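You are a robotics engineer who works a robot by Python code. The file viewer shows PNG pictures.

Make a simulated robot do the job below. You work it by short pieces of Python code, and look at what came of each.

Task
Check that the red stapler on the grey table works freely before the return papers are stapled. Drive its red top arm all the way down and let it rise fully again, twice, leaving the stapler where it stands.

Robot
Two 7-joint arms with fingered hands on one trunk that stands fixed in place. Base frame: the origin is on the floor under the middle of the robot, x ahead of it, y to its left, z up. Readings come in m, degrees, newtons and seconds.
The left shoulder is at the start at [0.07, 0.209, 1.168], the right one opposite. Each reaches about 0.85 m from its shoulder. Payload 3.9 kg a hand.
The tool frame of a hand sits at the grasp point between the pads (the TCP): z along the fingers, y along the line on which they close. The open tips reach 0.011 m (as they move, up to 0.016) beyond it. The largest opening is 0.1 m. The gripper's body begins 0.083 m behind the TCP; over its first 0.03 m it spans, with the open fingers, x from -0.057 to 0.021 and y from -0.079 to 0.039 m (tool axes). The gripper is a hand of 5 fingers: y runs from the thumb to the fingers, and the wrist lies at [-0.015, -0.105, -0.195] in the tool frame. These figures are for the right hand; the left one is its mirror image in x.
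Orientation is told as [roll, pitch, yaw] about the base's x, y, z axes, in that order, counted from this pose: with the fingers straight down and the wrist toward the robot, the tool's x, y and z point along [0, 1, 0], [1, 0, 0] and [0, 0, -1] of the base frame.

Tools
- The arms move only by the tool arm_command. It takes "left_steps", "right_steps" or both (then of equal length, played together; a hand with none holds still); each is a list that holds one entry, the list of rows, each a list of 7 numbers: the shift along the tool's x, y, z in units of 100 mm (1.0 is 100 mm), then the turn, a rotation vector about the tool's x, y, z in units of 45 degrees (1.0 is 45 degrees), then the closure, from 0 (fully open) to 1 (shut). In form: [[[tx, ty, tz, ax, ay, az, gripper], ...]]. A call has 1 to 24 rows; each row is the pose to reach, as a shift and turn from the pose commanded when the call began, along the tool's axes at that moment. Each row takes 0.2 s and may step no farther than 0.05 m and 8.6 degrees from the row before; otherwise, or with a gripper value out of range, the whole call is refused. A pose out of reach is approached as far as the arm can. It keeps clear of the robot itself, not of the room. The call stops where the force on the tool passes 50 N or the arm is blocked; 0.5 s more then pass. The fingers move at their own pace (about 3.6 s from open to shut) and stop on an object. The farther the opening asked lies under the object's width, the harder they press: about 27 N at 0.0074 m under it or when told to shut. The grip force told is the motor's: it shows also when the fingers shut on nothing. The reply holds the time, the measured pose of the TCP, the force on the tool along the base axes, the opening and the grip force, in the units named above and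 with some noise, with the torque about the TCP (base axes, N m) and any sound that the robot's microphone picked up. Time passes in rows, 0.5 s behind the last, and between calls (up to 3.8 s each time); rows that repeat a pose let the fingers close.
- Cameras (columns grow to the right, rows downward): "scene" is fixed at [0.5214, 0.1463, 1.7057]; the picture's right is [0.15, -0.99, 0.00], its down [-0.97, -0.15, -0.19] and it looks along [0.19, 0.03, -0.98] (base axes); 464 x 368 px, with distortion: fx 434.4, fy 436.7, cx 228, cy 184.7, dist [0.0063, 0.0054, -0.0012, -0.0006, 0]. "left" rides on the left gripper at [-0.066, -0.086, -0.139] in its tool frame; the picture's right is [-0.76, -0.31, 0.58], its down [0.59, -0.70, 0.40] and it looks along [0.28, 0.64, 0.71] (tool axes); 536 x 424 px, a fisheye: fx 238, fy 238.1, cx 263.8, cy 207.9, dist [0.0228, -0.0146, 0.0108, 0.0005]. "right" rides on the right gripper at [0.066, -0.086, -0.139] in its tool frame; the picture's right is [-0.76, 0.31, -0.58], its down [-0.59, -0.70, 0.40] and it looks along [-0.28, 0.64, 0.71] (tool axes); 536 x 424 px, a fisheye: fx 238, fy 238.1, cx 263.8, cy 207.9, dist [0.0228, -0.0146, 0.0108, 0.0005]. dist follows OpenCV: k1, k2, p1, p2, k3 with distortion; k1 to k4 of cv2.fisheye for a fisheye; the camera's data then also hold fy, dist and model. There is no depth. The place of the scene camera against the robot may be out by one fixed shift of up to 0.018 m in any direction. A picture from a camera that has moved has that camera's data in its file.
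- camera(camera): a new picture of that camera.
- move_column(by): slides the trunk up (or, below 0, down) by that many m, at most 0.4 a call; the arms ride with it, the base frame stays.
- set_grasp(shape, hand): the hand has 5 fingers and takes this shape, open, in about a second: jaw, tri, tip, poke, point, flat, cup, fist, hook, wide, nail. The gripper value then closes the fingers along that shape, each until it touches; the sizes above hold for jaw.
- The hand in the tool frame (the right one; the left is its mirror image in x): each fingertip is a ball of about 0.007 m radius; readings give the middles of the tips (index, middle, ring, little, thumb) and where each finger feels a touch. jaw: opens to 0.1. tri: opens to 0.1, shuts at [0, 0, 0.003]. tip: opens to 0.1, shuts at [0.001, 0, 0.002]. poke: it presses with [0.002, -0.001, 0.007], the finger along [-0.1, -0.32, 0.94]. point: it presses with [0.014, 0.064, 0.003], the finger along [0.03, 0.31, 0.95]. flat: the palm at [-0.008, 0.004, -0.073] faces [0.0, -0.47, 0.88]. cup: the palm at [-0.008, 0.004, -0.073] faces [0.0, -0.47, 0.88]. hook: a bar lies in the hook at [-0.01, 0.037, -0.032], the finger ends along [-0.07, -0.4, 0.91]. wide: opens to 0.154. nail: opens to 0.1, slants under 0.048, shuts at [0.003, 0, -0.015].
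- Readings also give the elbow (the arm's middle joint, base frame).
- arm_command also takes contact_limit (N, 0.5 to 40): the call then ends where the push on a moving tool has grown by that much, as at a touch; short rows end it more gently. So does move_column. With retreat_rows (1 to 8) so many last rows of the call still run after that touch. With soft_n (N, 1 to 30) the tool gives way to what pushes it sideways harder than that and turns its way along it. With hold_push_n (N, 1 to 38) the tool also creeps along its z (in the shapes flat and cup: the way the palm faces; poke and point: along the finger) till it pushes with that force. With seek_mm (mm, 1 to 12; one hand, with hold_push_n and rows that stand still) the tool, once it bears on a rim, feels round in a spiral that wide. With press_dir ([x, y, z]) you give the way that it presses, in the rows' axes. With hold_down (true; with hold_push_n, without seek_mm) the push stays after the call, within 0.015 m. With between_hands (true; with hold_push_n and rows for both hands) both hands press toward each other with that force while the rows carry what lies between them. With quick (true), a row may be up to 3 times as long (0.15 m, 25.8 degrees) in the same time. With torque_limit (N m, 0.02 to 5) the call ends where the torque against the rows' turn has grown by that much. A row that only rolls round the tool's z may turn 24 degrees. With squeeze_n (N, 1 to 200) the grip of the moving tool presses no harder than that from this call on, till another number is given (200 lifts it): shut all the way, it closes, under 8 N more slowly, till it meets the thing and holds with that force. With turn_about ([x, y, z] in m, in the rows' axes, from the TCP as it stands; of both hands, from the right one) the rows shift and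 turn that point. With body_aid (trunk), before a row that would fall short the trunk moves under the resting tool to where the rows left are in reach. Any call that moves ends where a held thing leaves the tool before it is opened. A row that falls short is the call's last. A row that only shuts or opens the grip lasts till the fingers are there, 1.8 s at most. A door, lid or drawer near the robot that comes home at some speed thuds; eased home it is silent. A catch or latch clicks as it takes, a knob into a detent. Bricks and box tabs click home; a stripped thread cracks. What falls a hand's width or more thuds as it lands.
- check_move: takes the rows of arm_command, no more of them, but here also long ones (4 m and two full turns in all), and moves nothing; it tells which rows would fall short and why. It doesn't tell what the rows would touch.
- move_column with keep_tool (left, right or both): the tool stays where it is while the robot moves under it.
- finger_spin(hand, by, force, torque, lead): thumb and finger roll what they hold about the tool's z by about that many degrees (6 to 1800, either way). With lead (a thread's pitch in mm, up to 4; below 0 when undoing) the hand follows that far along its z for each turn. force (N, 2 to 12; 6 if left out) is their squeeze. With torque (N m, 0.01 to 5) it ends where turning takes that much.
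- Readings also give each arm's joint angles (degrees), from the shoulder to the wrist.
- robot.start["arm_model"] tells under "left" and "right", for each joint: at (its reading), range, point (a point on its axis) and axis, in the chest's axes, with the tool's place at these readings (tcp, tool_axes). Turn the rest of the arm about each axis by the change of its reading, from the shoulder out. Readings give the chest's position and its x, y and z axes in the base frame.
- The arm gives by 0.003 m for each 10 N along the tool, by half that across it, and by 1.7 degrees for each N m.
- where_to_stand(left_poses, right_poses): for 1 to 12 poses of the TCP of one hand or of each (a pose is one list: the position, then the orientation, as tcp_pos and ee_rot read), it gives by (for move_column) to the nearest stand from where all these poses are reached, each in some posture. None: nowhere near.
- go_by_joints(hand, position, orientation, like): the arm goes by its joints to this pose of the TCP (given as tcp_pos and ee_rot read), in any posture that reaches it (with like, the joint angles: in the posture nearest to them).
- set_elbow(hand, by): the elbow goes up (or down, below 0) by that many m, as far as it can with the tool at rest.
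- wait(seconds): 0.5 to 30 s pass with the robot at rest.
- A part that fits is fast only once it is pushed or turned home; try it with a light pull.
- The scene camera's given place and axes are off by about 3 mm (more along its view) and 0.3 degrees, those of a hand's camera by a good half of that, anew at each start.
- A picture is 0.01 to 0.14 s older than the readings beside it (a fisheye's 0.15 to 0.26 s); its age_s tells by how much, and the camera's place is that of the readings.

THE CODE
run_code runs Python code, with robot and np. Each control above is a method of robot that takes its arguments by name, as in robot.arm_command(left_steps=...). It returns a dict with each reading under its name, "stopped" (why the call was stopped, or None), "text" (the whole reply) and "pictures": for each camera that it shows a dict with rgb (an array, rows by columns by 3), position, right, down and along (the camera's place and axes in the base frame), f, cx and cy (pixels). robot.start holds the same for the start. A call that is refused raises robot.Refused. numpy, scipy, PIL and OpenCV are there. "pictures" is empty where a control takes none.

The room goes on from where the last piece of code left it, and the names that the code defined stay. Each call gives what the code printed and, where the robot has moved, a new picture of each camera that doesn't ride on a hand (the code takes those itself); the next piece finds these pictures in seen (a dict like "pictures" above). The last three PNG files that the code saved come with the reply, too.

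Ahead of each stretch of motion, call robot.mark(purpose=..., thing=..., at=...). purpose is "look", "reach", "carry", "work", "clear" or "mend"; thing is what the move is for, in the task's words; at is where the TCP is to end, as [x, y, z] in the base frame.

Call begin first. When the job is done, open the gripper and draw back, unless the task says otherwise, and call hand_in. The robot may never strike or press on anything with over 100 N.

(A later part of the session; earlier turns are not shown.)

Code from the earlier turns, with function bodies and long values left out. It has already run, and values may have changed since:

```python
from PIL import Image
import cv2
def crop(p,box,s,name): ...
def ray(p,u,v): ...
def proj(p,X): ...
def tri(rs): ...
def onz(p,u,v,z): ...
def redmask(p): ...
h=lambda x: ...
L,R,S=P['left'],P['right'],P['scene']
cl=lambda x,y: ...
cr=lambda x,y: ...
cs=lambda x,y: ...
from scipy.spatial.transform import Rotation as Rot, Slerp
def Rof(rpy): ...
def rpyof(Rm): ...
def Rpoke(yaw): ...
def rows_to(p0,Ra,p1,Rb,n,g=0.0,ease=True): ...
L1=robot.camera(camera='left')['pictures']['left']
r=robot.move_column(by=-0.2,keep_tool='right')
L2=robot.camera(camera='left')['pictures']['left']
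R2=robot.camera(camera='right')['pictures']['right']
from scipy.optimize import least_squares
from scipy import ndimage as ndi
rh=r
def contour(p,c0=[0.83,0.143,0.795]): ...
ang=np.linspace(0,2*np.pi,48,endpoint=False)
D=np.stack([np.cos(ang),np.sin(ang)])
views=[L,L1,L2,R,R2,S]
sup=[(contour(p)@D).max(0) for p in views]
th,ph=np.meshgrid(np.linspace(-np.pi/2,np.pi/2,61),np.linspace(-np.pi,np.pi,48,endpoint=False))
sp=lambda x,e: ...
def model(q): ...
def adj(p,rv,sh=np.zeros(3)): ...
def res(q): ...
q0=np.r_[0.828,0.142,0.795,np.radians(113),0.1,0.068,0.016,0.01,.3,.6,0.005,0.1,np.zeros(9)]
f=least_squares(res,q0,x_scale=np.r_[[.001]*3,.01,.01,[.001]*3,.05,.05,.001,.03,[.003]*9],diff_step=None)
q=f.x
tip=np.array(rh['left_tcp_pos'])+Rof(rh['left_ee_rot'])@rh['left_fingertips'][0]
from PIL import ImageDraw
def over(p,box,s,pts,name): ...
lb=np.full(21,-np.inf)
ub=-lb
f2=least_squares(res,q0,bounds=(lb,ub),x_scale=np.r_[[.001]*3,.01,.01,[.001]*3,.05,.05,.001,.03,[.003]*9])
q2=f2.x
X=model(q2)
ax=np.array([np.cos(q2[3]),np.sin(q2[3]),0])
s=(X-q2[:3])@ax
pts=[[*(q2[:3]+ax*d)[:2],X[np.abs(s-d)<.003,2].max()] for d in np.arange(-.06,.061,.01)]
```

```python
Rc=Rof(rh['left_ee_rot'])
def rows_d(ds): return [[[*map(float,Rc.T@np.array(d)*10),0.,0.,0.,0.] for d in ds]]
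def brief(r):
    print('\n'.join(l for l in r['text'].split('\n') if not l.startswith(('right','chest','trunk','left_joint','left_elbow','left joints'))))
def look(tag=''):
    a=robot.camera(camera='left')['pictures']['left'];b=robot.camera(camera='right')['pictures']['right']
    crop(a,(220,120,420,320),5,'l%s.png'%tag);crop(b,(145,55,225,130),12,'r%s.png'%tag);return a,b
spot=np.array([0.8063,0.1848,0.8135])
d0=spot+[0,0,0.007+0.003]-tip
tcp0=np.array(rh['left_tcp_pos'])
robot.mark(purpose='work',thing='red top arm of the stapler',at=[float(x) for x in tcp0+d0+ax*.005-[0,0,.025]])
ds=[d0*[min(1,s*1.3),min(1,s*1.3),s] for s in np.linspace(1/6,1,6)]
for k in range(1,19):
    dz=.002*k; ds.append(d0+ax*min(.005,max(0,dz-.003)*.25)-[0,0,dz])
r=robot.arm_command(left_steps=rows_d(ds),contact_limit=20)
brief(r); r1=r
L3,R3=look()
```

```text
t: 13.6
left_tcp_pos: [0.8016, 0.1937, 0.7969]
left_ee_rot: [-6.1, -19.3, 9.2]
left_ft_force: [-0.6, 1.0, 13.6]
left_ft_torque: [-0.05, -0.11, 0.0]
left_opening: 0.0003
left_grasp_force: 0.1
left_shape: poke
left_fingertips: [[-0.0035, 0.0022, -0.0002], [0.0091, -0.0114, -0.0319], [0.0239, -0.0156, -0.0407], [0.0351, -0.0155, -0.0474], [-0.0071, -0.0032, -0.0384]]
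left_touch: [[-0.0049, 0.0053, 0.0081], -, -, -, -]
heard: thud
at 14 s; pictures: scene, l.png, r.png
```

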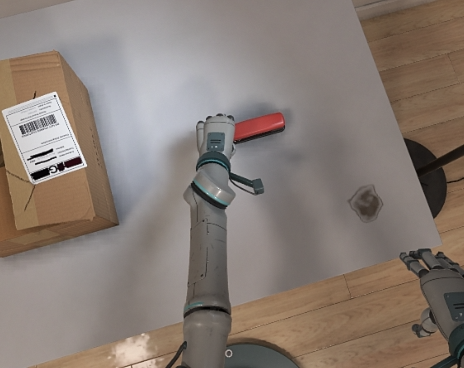

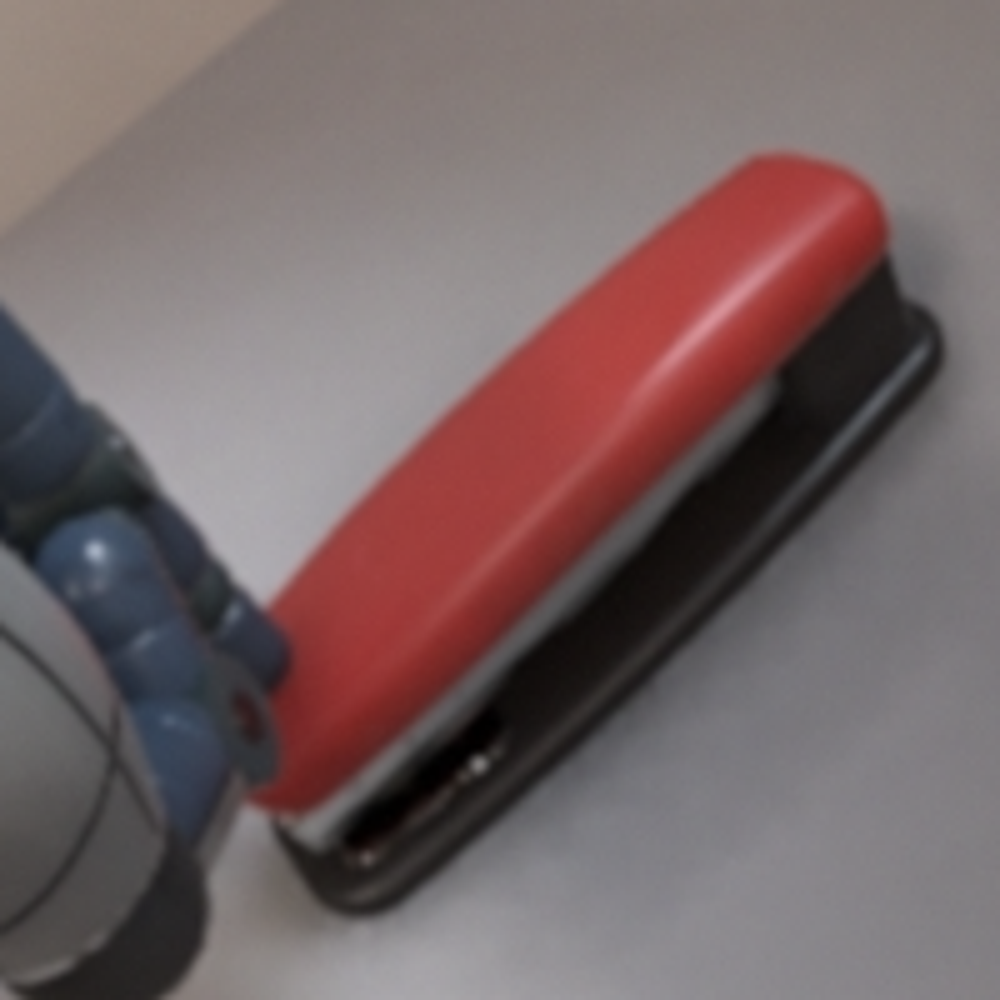

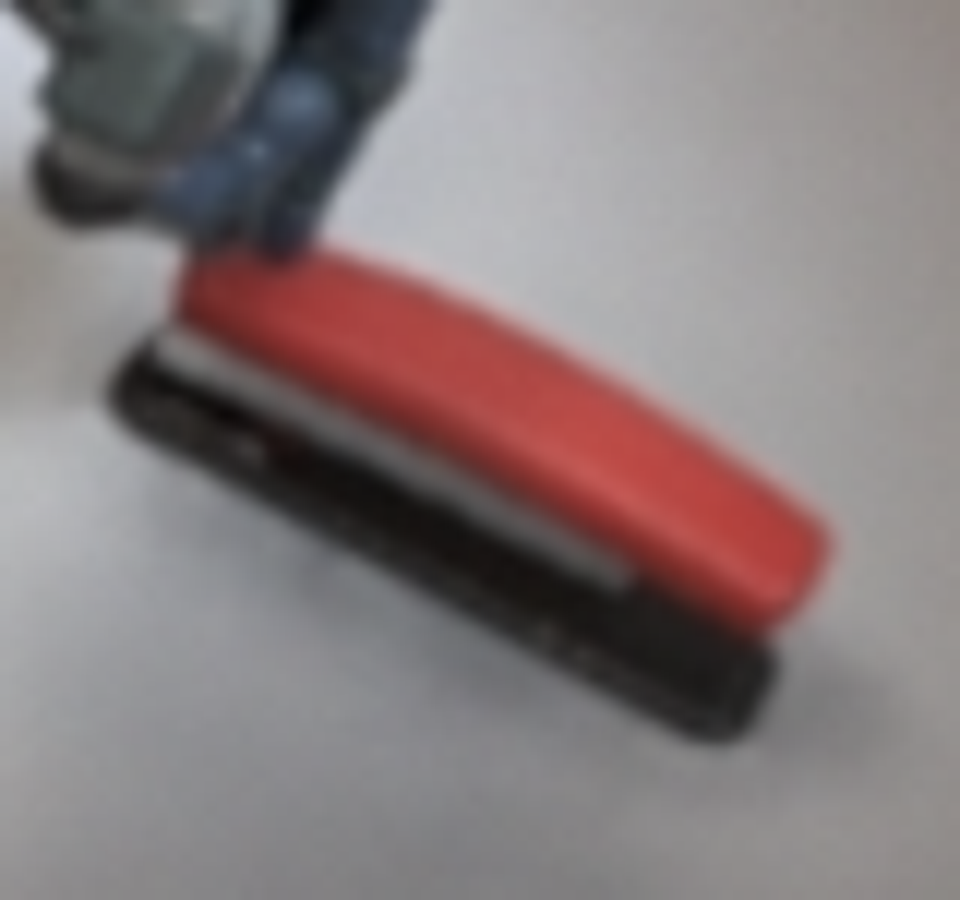

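```python
print(r1['stopped']);print(r1['text']); print(tcp0+ds[-1])
```

```text
None
t: 13.6
left_tcp_pos: [0.8016, 0.1937, 0.7969]
left_ee_rot: [-6.1, -19.3, 9.2]
left_ft_force: [-0.6, 1.0, 13.6]
left_ft_torque: [-0.05, -0.11, 0.0]
left_opening: 0.0003
left_grasp_force: 0.1
left_shape: poke
left_fingertips: [[-0.0035, 0.0022, -0.0002], [0.0091, -0.0114, -0.0319], [0.0239, -0.0156, -0.0407], [0.0351, -0.0155, -0.0474], [-0.0071, -0.0032, -0.0384]]
left_touch: [[-0.0049, 0.0053, 0.0081], -, -, -, -]
left_joint angles: [119.3, -11.1, -16.2, 61.7, -110.3, 8.2, 132.2]
left_elbow: [0.3332, 0.1593, 1.0797]
right_tcp_pos: [0.5237, -0.1514, 0.9842]
right_ee_rot: [-0.1, -0.1, 12.5]
right_ft_force: [1.0, 0.2, -0.3]
right_ft_torque: [-0.03, 0.01, 0.01]
right_opening: 0.1001
right_grasp_force: 0.0
right_shape: jaw
right_fingertips: [[0.0059, 0.0544, -0.0001], [-0.0112, 0.0569, 0.0037], [-0.0282, 0.0572, 0.0], [-0.0435, 0.0531, -0.0213], [-0.0001, -0.0578, 0.0024]]
right_joint angles: [165.2, 41.1, 35.6, 108.7, 101.7, 62.2, -162.9]
right_elbow: [0.1515, -0.3871, 1.1819]
left joints allow a turn about the tool's z of: [60.0, 0.0]
trunk travel left (down, up): [-0.61, 0.23]
chest position: [-0.0026, -0.0007, 0.9688]
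chest axes: [[1.0, 0.0001, 0.0024], [-0.0001, 1.0, 0.0003], [-0.0024, -0.0003, 1.0]]
heard: thud
[0.8018 0.1925 0.7863]
at 14 s; pictures: none, as the robot has not moved
```

```python
r=robot.arm_command(left_steps=rows_d([[0,0,-.002*k] for k in range(1,7)]),contact_limit=18)
print(r['stopped']);brief(r); r2=r; print(r['chest axes'])
L4,R4=look()
tipof=lambda r:np.array(r['left_tcp_pos'])+Rof(r['left_ee_rot'])@r['left_fingertips'][0]
print(tipof(r1),tipof(r2))
```

```text
None
t: 15.3
left_tcp_pos: [0.8021, 0.1939, 0.7967]
left_ee_rot: [-6.2, -20.0, 9.3]
left_ft_force: [-3.7, 1.8, 27.4]
left_ft_torque: [-0.12, -0.17, 0.0]
left_opening: 0.0003
left_grasp_force: 0.0
left_shape: poke
left_fingertips: [[-0.0032, 0.0005, 0.0001], [0.0091, -0.0114, -0.0319], [0.0239, -0.0156, -0.0407], [0.0351, -0.0155, -0.0474], [-0.0071, -0.0032, -0.0384]]
left_touch: [[-0.0047, 0.0054, 0.0085], -, -, -, -]
[[1.0, 0.0001, 0.005], [-0.0001, 1.0, 0.0009], [-0.005, -0.0009, 1.0]]
[0.804  0.1906 0.7982] [0.803  0.1908 0.7971]
at 15 s; pictures: scene, l.png, r.png
```

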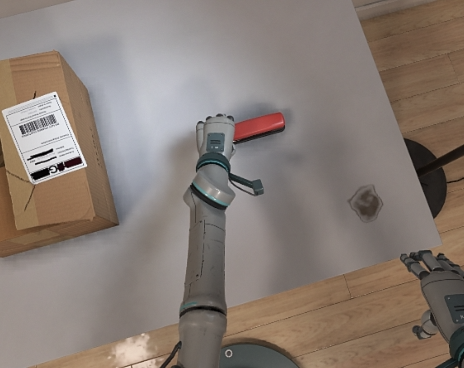

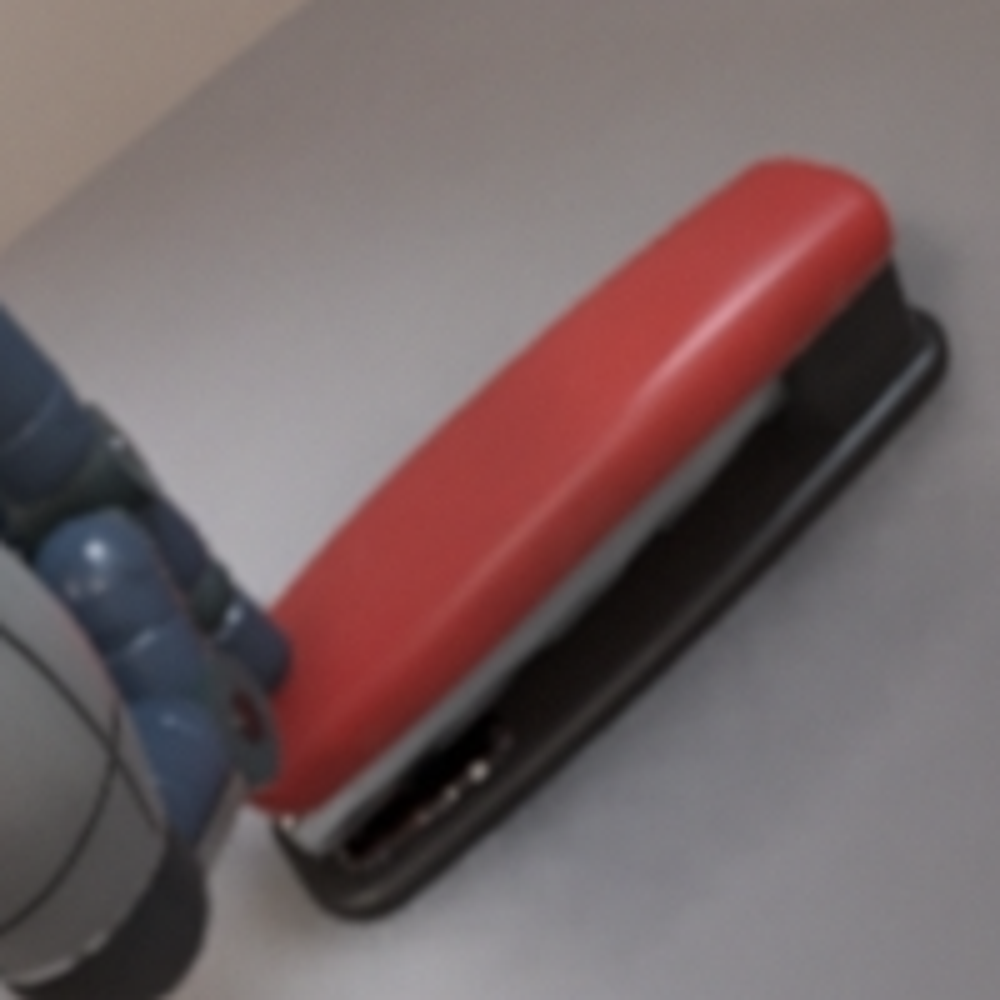

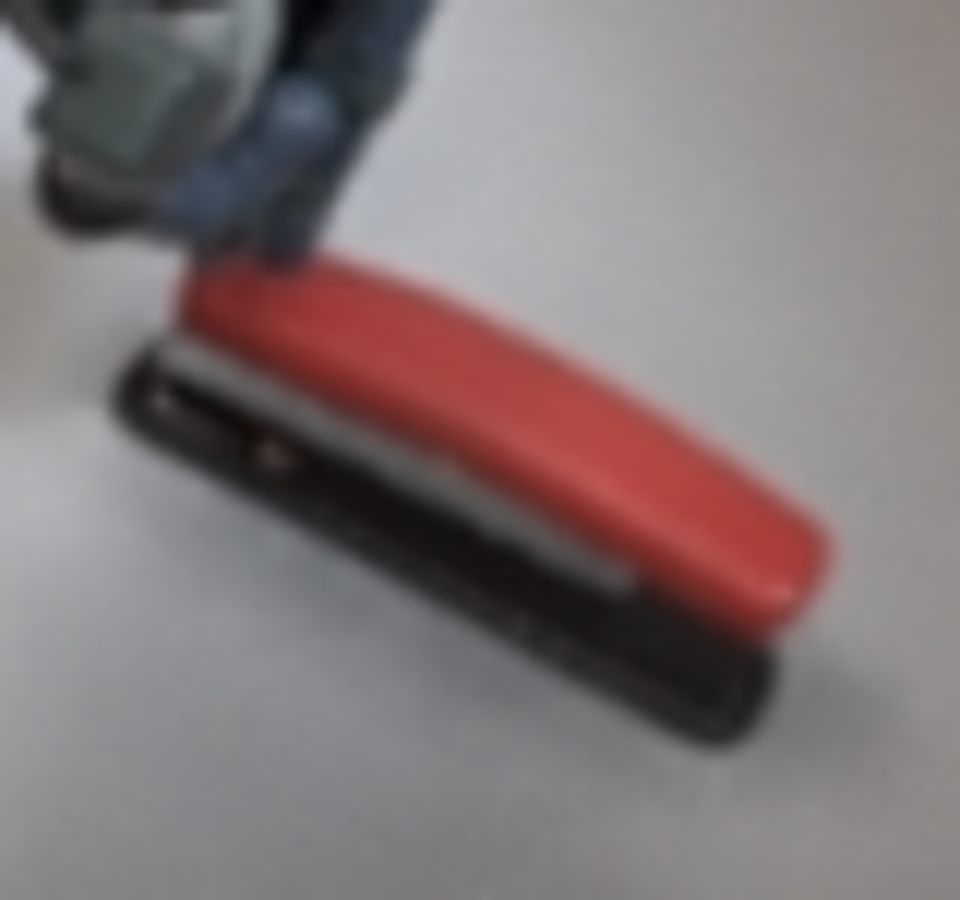

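```python
def avg(c,n=8):
    ps=[robot.camera(camera=c)['pictures'][c] for _ in range(n)]
    p=dict(ps[-1]);p['rgb']=np.mean([x['rgb'] for x in ps],0).astype(np.uint8);return p
L5=avg('left');R5=avg('right')
def gcrop(p,box,s,name,g=.55):
    a=((p['rgb']/255.)**g*255).astype(np.uint8)
    Image.fromarray(a).crop(box).resize(((box[2]-box[0])*s,(box[3]-box[1])*s),Image.LANCZOS).save(name)
gcrop(L5,(262,245,332,315),14,'l.png');gcrop(R5,(150,68,185,103),28,'r.png');gcrop(L2,(272,270,342,340),14,'l2.png')
```

```text
at 15 s; pictures: l.png, r.png, l2.png
```

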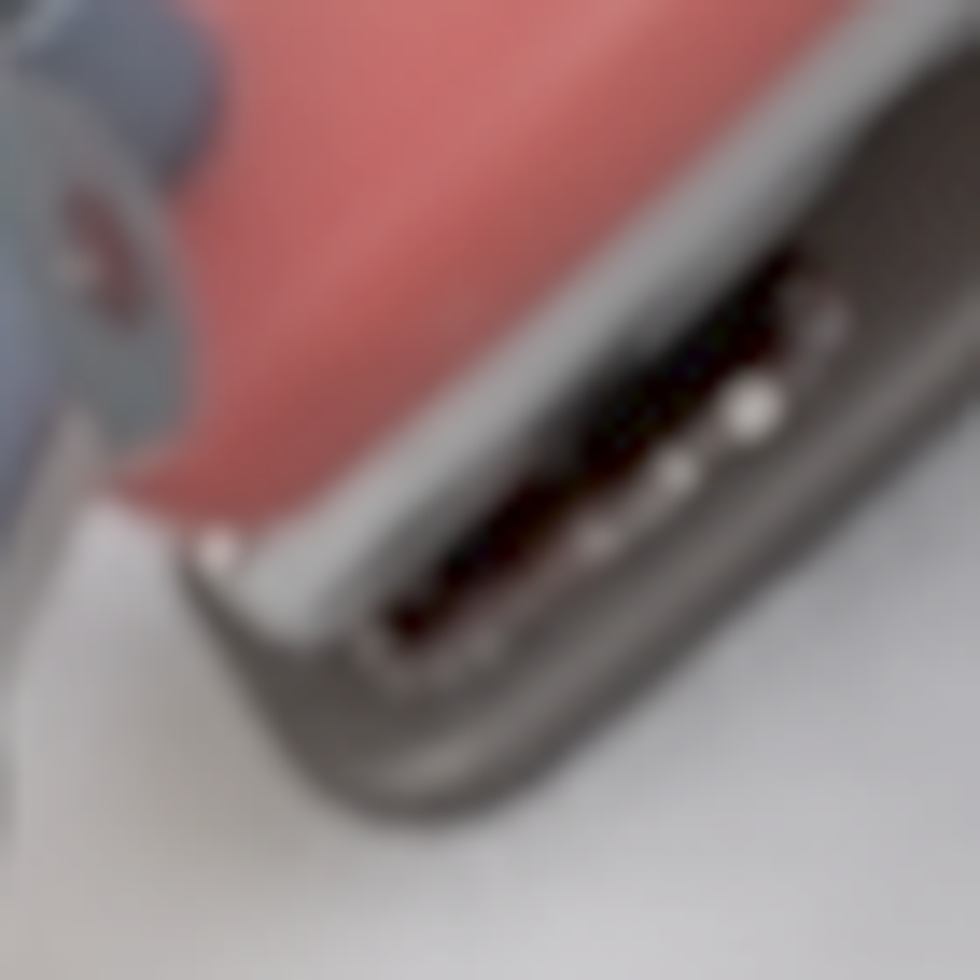

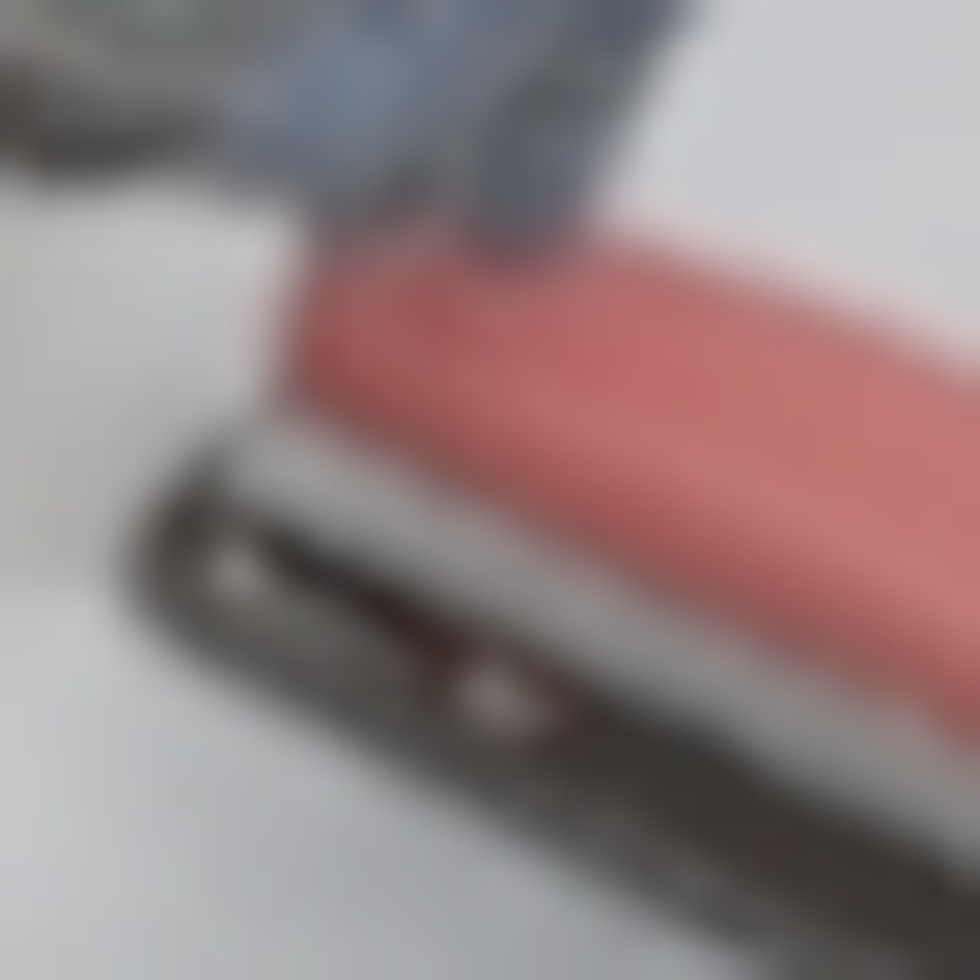

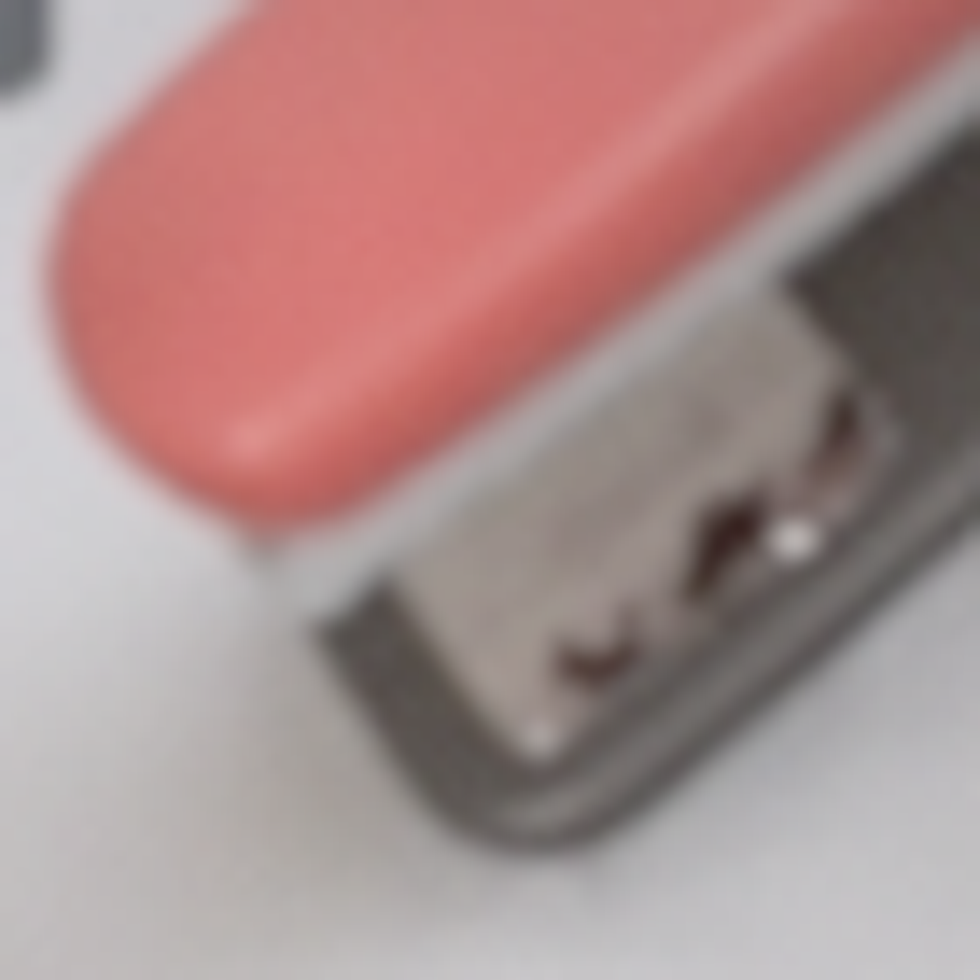

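```python
r=robot.arm_command(left_steps=rows_d([[-.0005*k,.0002*k,-.0024*k] for k in range(1,5)]),contact_limit=13)
print(r['stopped']);brief(r); r3=r
L6,R6=look()
print(tipof(r2),tipof(r3))
```

```text
None
t: 16.6
left_tcp_pos: [0.8007, 0.1932, 0.7963]
left_ee_rot: [-6.4, -20.8, 9.4]
left_ft_force: [-3.5, 0.7, 37.4]
left_ft_torque: [-0.14, -0.33, 0.01]
left_opening: 0.0003
left_grasp_force: 0.1
left_shape: poke
left_fingertips: [[-0.0036, 0.0029, -0.0005], [0.0091, -0.0114, -0.0319], [0.0239, -0.0156, -0.0407], [0.0351, -0.0155, -0.0474], [-0.0071, -0.0032, -0.0384]]
left_touch: [[-0.0046, 0.0063, 0.0077], -, -, -, -]
[0.803  0.1908 0.7971] [0.8036 0.1901 0.7982]
at 17 s; pictures: scene, l.png, r.png
```

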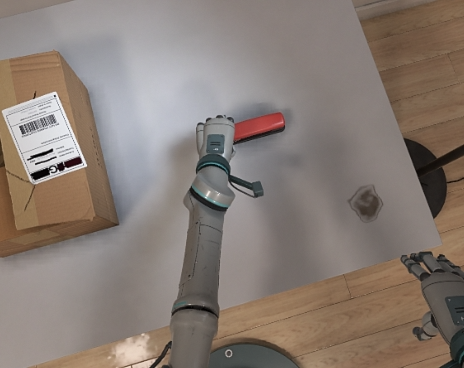

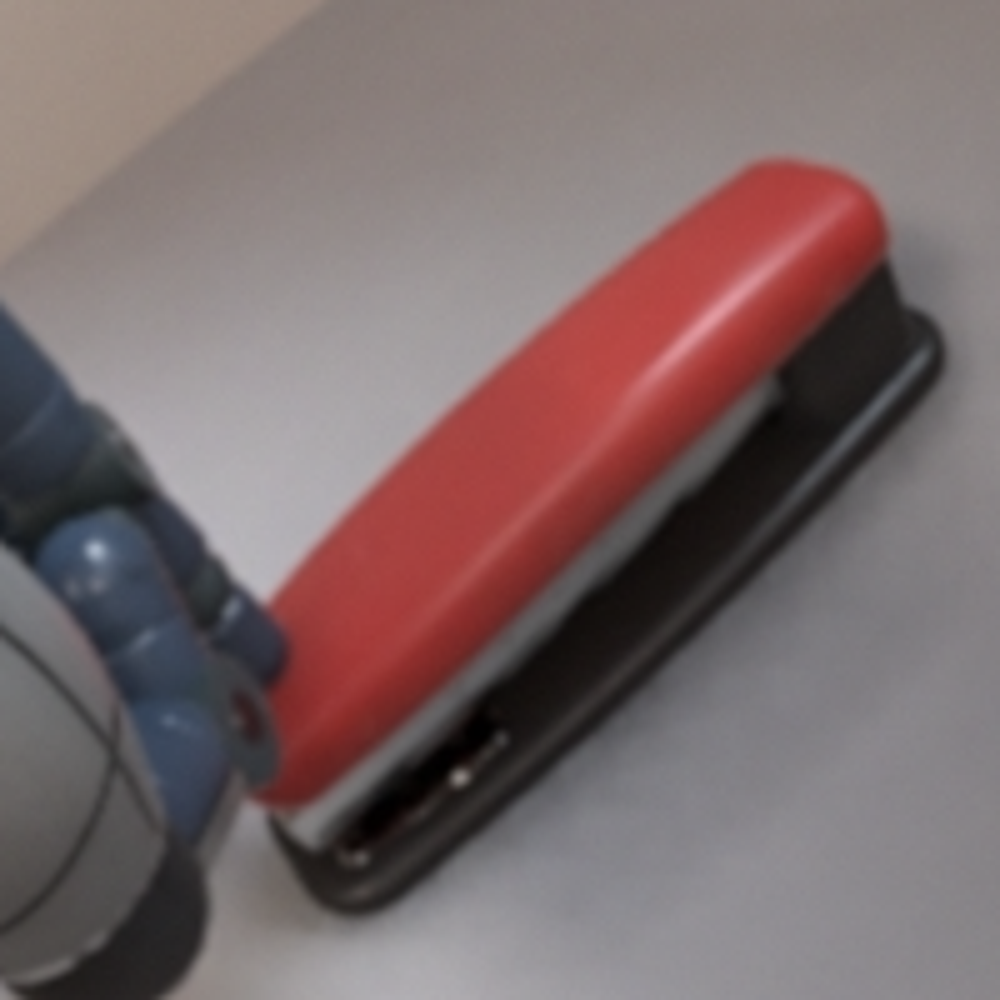

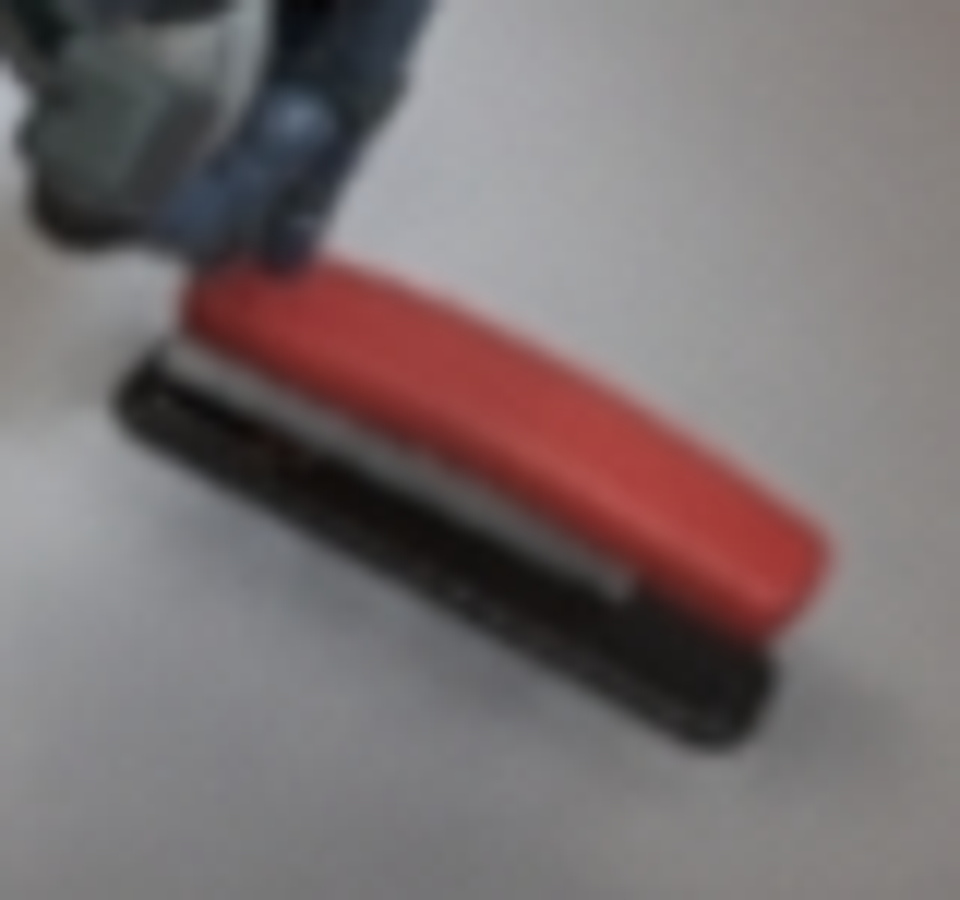

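```python
cur=ax*.005+np.array([-.002,.0008,-.0576])
def path(dz): return ax*min(.005,max(0,dz-.003)*.25)-np.array([0,0,dz])
robot.mark(purpose='work',thing='red top arm of the stapler (let it rise)',at=[float(x) for x in tcp0+d0+[0,0,.008]])
r=robot.arm_command(left_steps=rows_d([path(dz)-cur for dz in [.050,.040,.031,.024,.018,.012,.006,0,-.005,-.008]]))
print(r['stopped']);brief(r)
L7,R7=look()
def cmp(p,rv): 
    e=(proj(adj(p,rv),model(q2))@D).max(0)-(contour(p)@D).max(0); return np.sqrt(np.mean(e**2)),np.abs(e).max()
print(cmp(L7,q2[12:15]),cmp(R7,q2[15:18]))
```

```text
None
t: 19.1
left_tcp_pos: [0.8037, 0.1887, 0.8301]
left_ee_rot: [-5.9, -18.3, 9.0]
left_ft_force: [0.0, -1.2, -0.6]
left_ft_torque: [0.01, -0.01, 0.03]
left_opening: 0.0003
left_grasp_force: 0.0
left_shape: poke
left_fingertips: [[-0.0026, 0.0022, -0.001], [0.0091, -0.0114, -0.0319], [0.0239, -0.0156, -0.0407], [0.0351, -0.0155, -0.0474], [-0.0071, -0.0032, -0.0384]]
(np.float64(1.251291284480037), np.float64(4.130095469819594)) (np.float64(0.6372895492934398), np.float64(1.330797668963811))
at 19 s; pictures: scene, l.png, r.png
```

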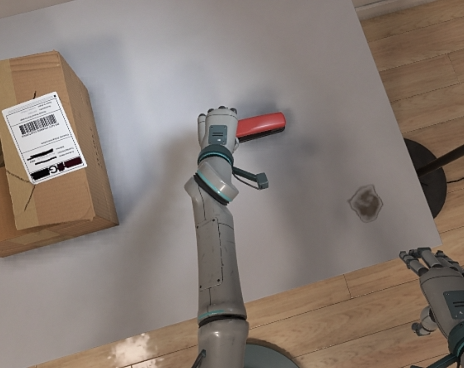

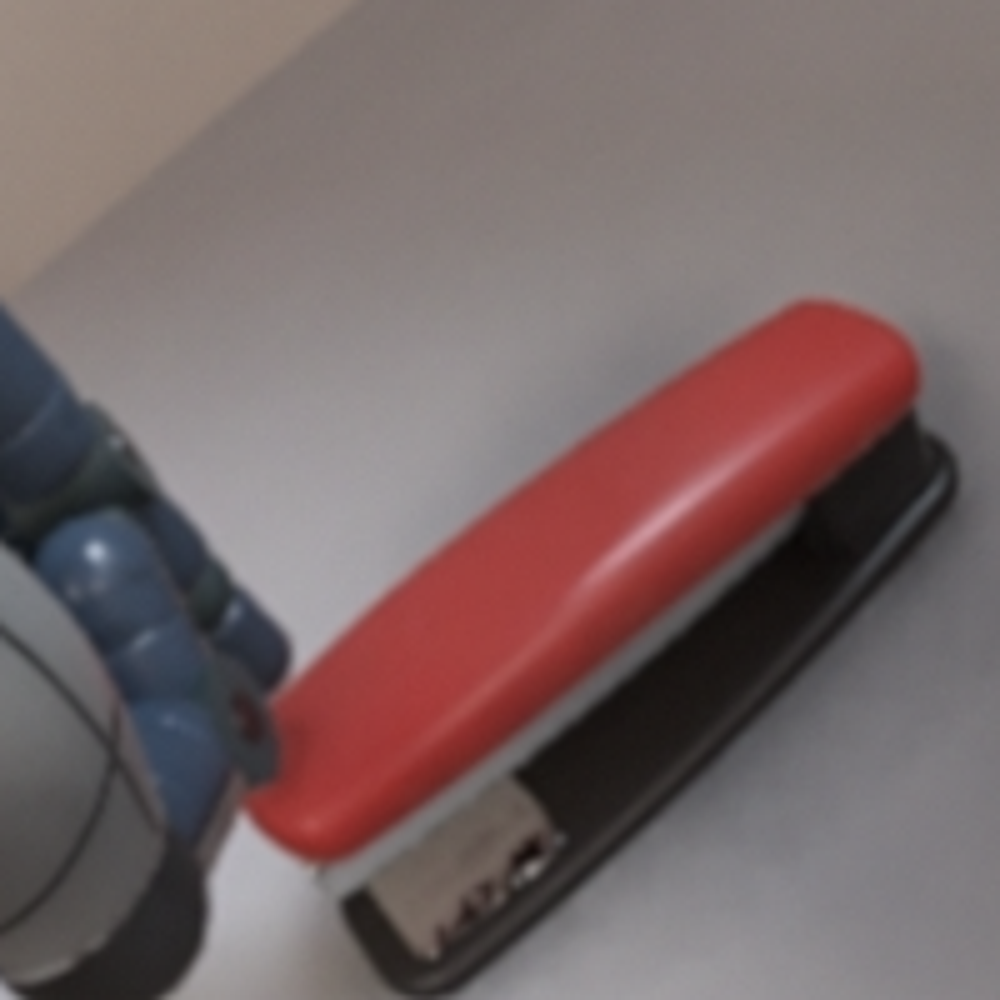

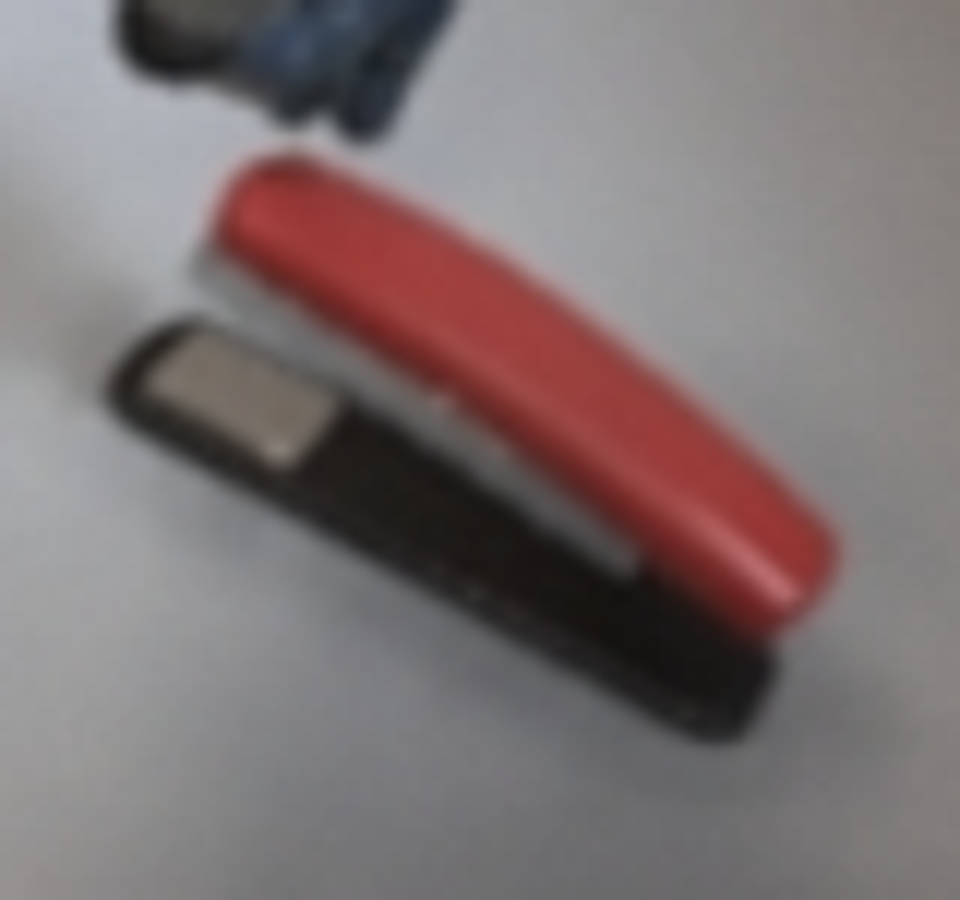

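```python
cur=path(-.008)
robot.mark(purpose='work',thing='red top arm of the stapler',at=[0.802,0.194,0.797])
r=robot.arm_command(left_steps=rows_d([path(dz)-cur for dz in np.linspace(-.004,.046,15)]),contact_limit=32)
print(r['stopped']);brief(r);r4=r
L8,R8=look();print(tipof(r4))
```

```text
None
t: 22.7
left_tcp_pos: [0.8016, 0.1934, 0.7959]
left_ee_rot: [-6.2, -20.0, 9.3]
left_ft_force: [-3.9, 1.1, 25.3]
left_ft_torque: [-0.16, -0.15, 0.03]
left_opening: 0.0003
left_grasp_force: 0.1
left_shape: poke
left_fingertips: [[-0.0034, 0.0009, -0.0002], [0.0091, -0.0114, -0.0319], [0.0239, -0.0156, -0.0407], [0.0351, -0.0155, -0.0474], [-0.0071, -0.0032, -0.0384]]
left_touch: [[-0.0046, 0.0037, 0.0077], -, -, -, -]
heard: thud
[0.8028 0.1902 0.7967]
at 23 s; pictures: scene, l.png, r.png
```

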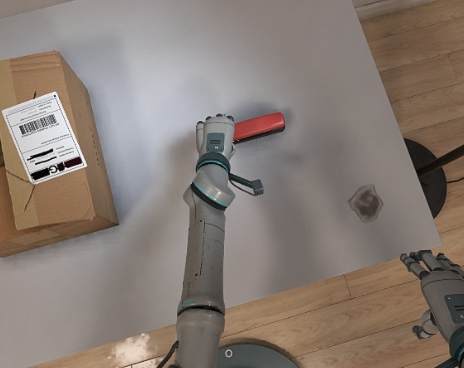

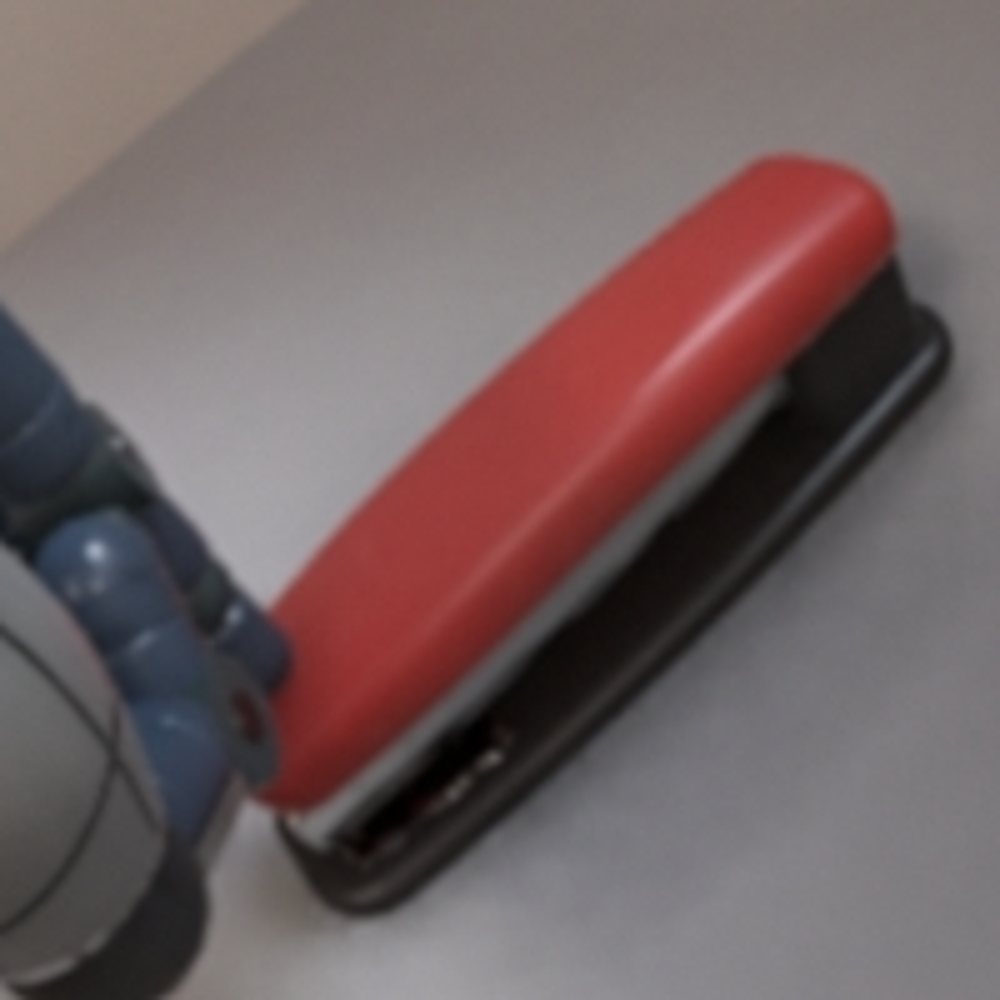

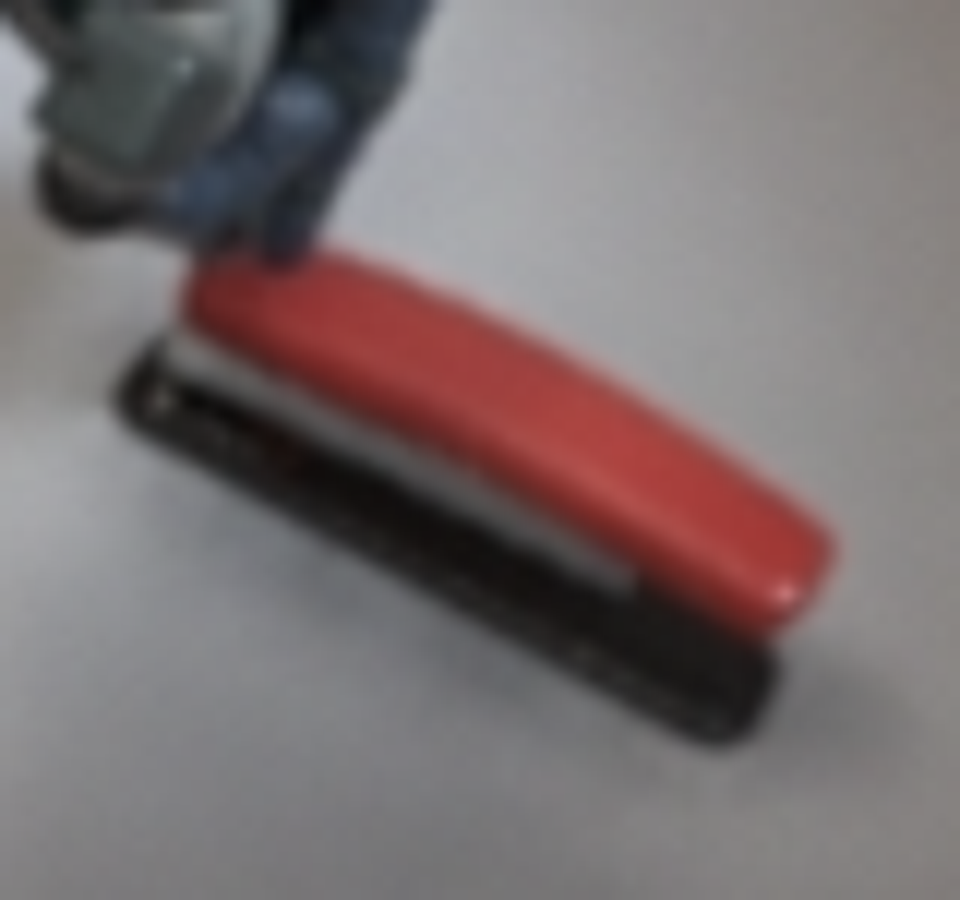

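```python
cur=path(.046)
ds=[path(dz)-cur for dz in [.040,.031,.024,.018,.012,.006,0,-.010]]
ds+=[np.array(d)-cur for d in [[-.005,0,.03],[-.02,0,.058],[-.045,0,.085],[-.075,0,.108],[-.10,0,.124],[-.115,0,.132],[-.12,0,.135]]]
rows=rows_d(ds);c=robot.check_move(left_steps=rows)['text'];print(c)
if c.startswith('every row'):
    robot.mark(purpose='clear',thing='red stapler',at=[float(x) for x in tcp0+d0+[-.12,0,.135]])
    r=robot.arm_command(left_steps=rows);print(r['stopped'])
    r=robot.set_grasp(shape='jaw',hand='left');brief(r)
    R9=robot.camera(camera='right')['pictures']['right'];S9=robot.camera(camera='scene')['pictures']['scene']
    crop(R9,(145,55,225,130),12,'r.png');crop(S9,(200,90,310,170),10,'s.png')
    print(cmp(R9,q2[15:18]),contour(S9).mean(0),contour(S).mean(0))
```

```text
every row is in reach
left fingertips at the last pose, as now bent (base frame): [[0.684, 0.186, 0.957], [0.66, 0.198, 0.981], [0.651, 0.213, 0.987], [0.648, 0.224, 0.993], [0.668, 0.184, 0.993]]
None
t: 27.1
left_tcp_pos: [0.6824, 0.1893, 0.9549]
left_ee_rot: [-5.9, -18.4, 9.1]
left_ft_force: [-0.4, -0.5, 0.4]
left_ft_torque: [-0.03, -0.03, 0.0]
left_opening: 0.096
left_grasp_force: 0.0
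left_shape: jaw
left_fingertips: [[-0.0065, 0.0539, 0.0005], [0.0101, 0.0524, 0.0038], [0.0275, 0.0531, 0.0012], [0.043, 0.0475, -0.0169], [0.0, -0.0535, 0.0028]]
(np.float64(0.35224713619876735), np.float64(0.775865983673441)) [253.7297 124.8683] [253.7589 125.0259]
at 27 s; pictures: scene, r.png, s.png
```

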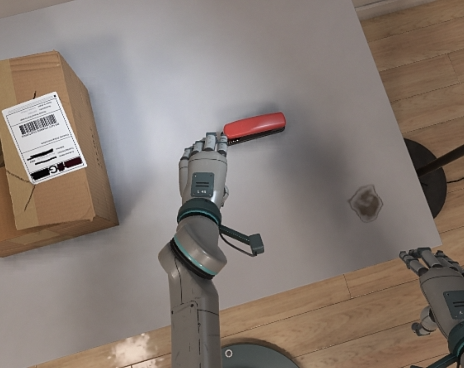

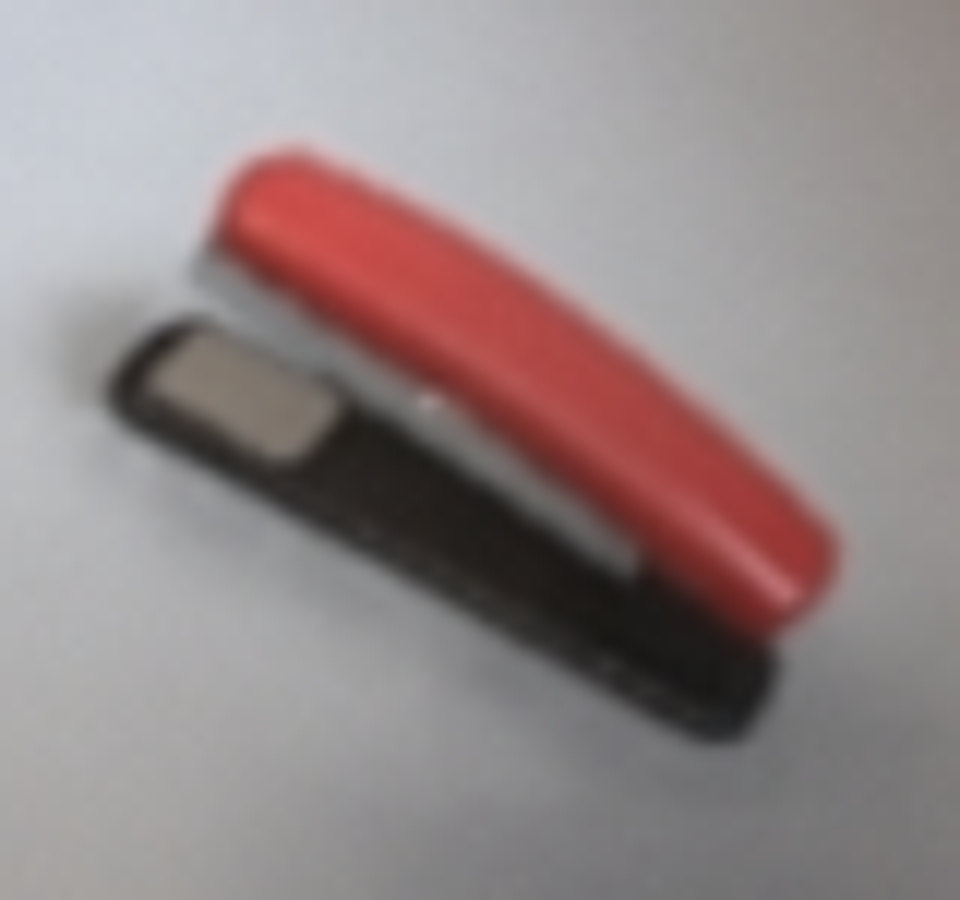

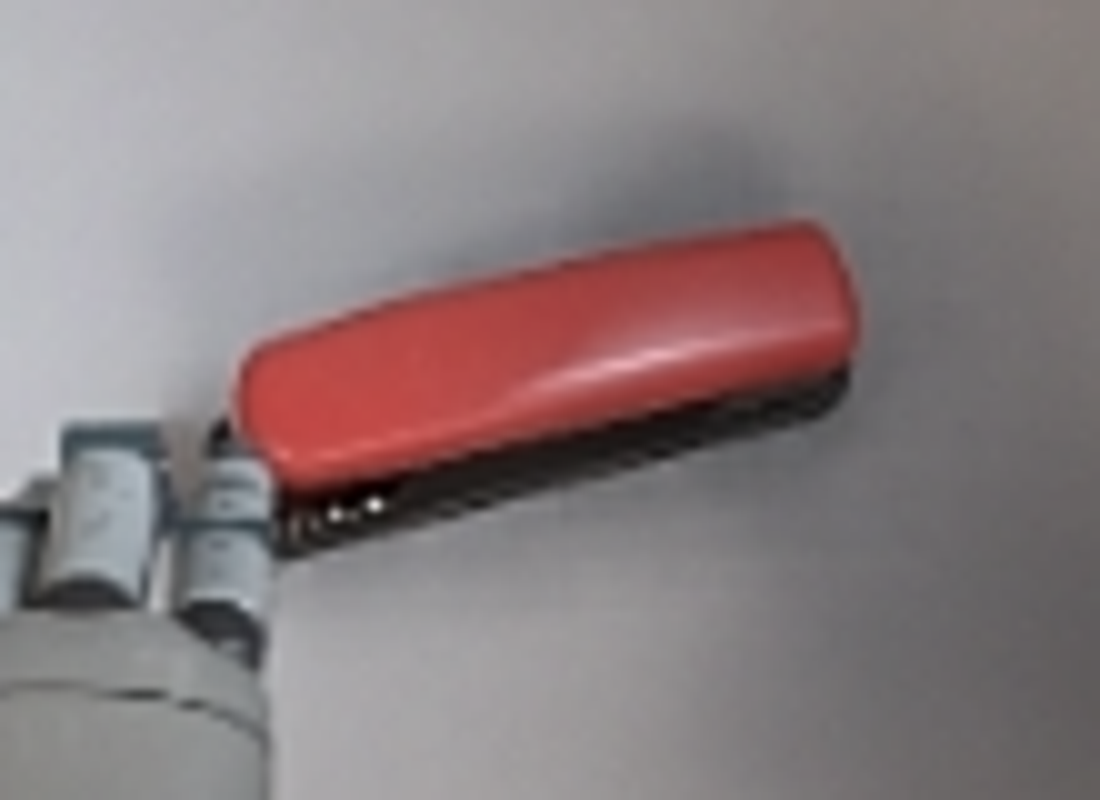

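Request:
hand_in()

```text
Handed in.
```

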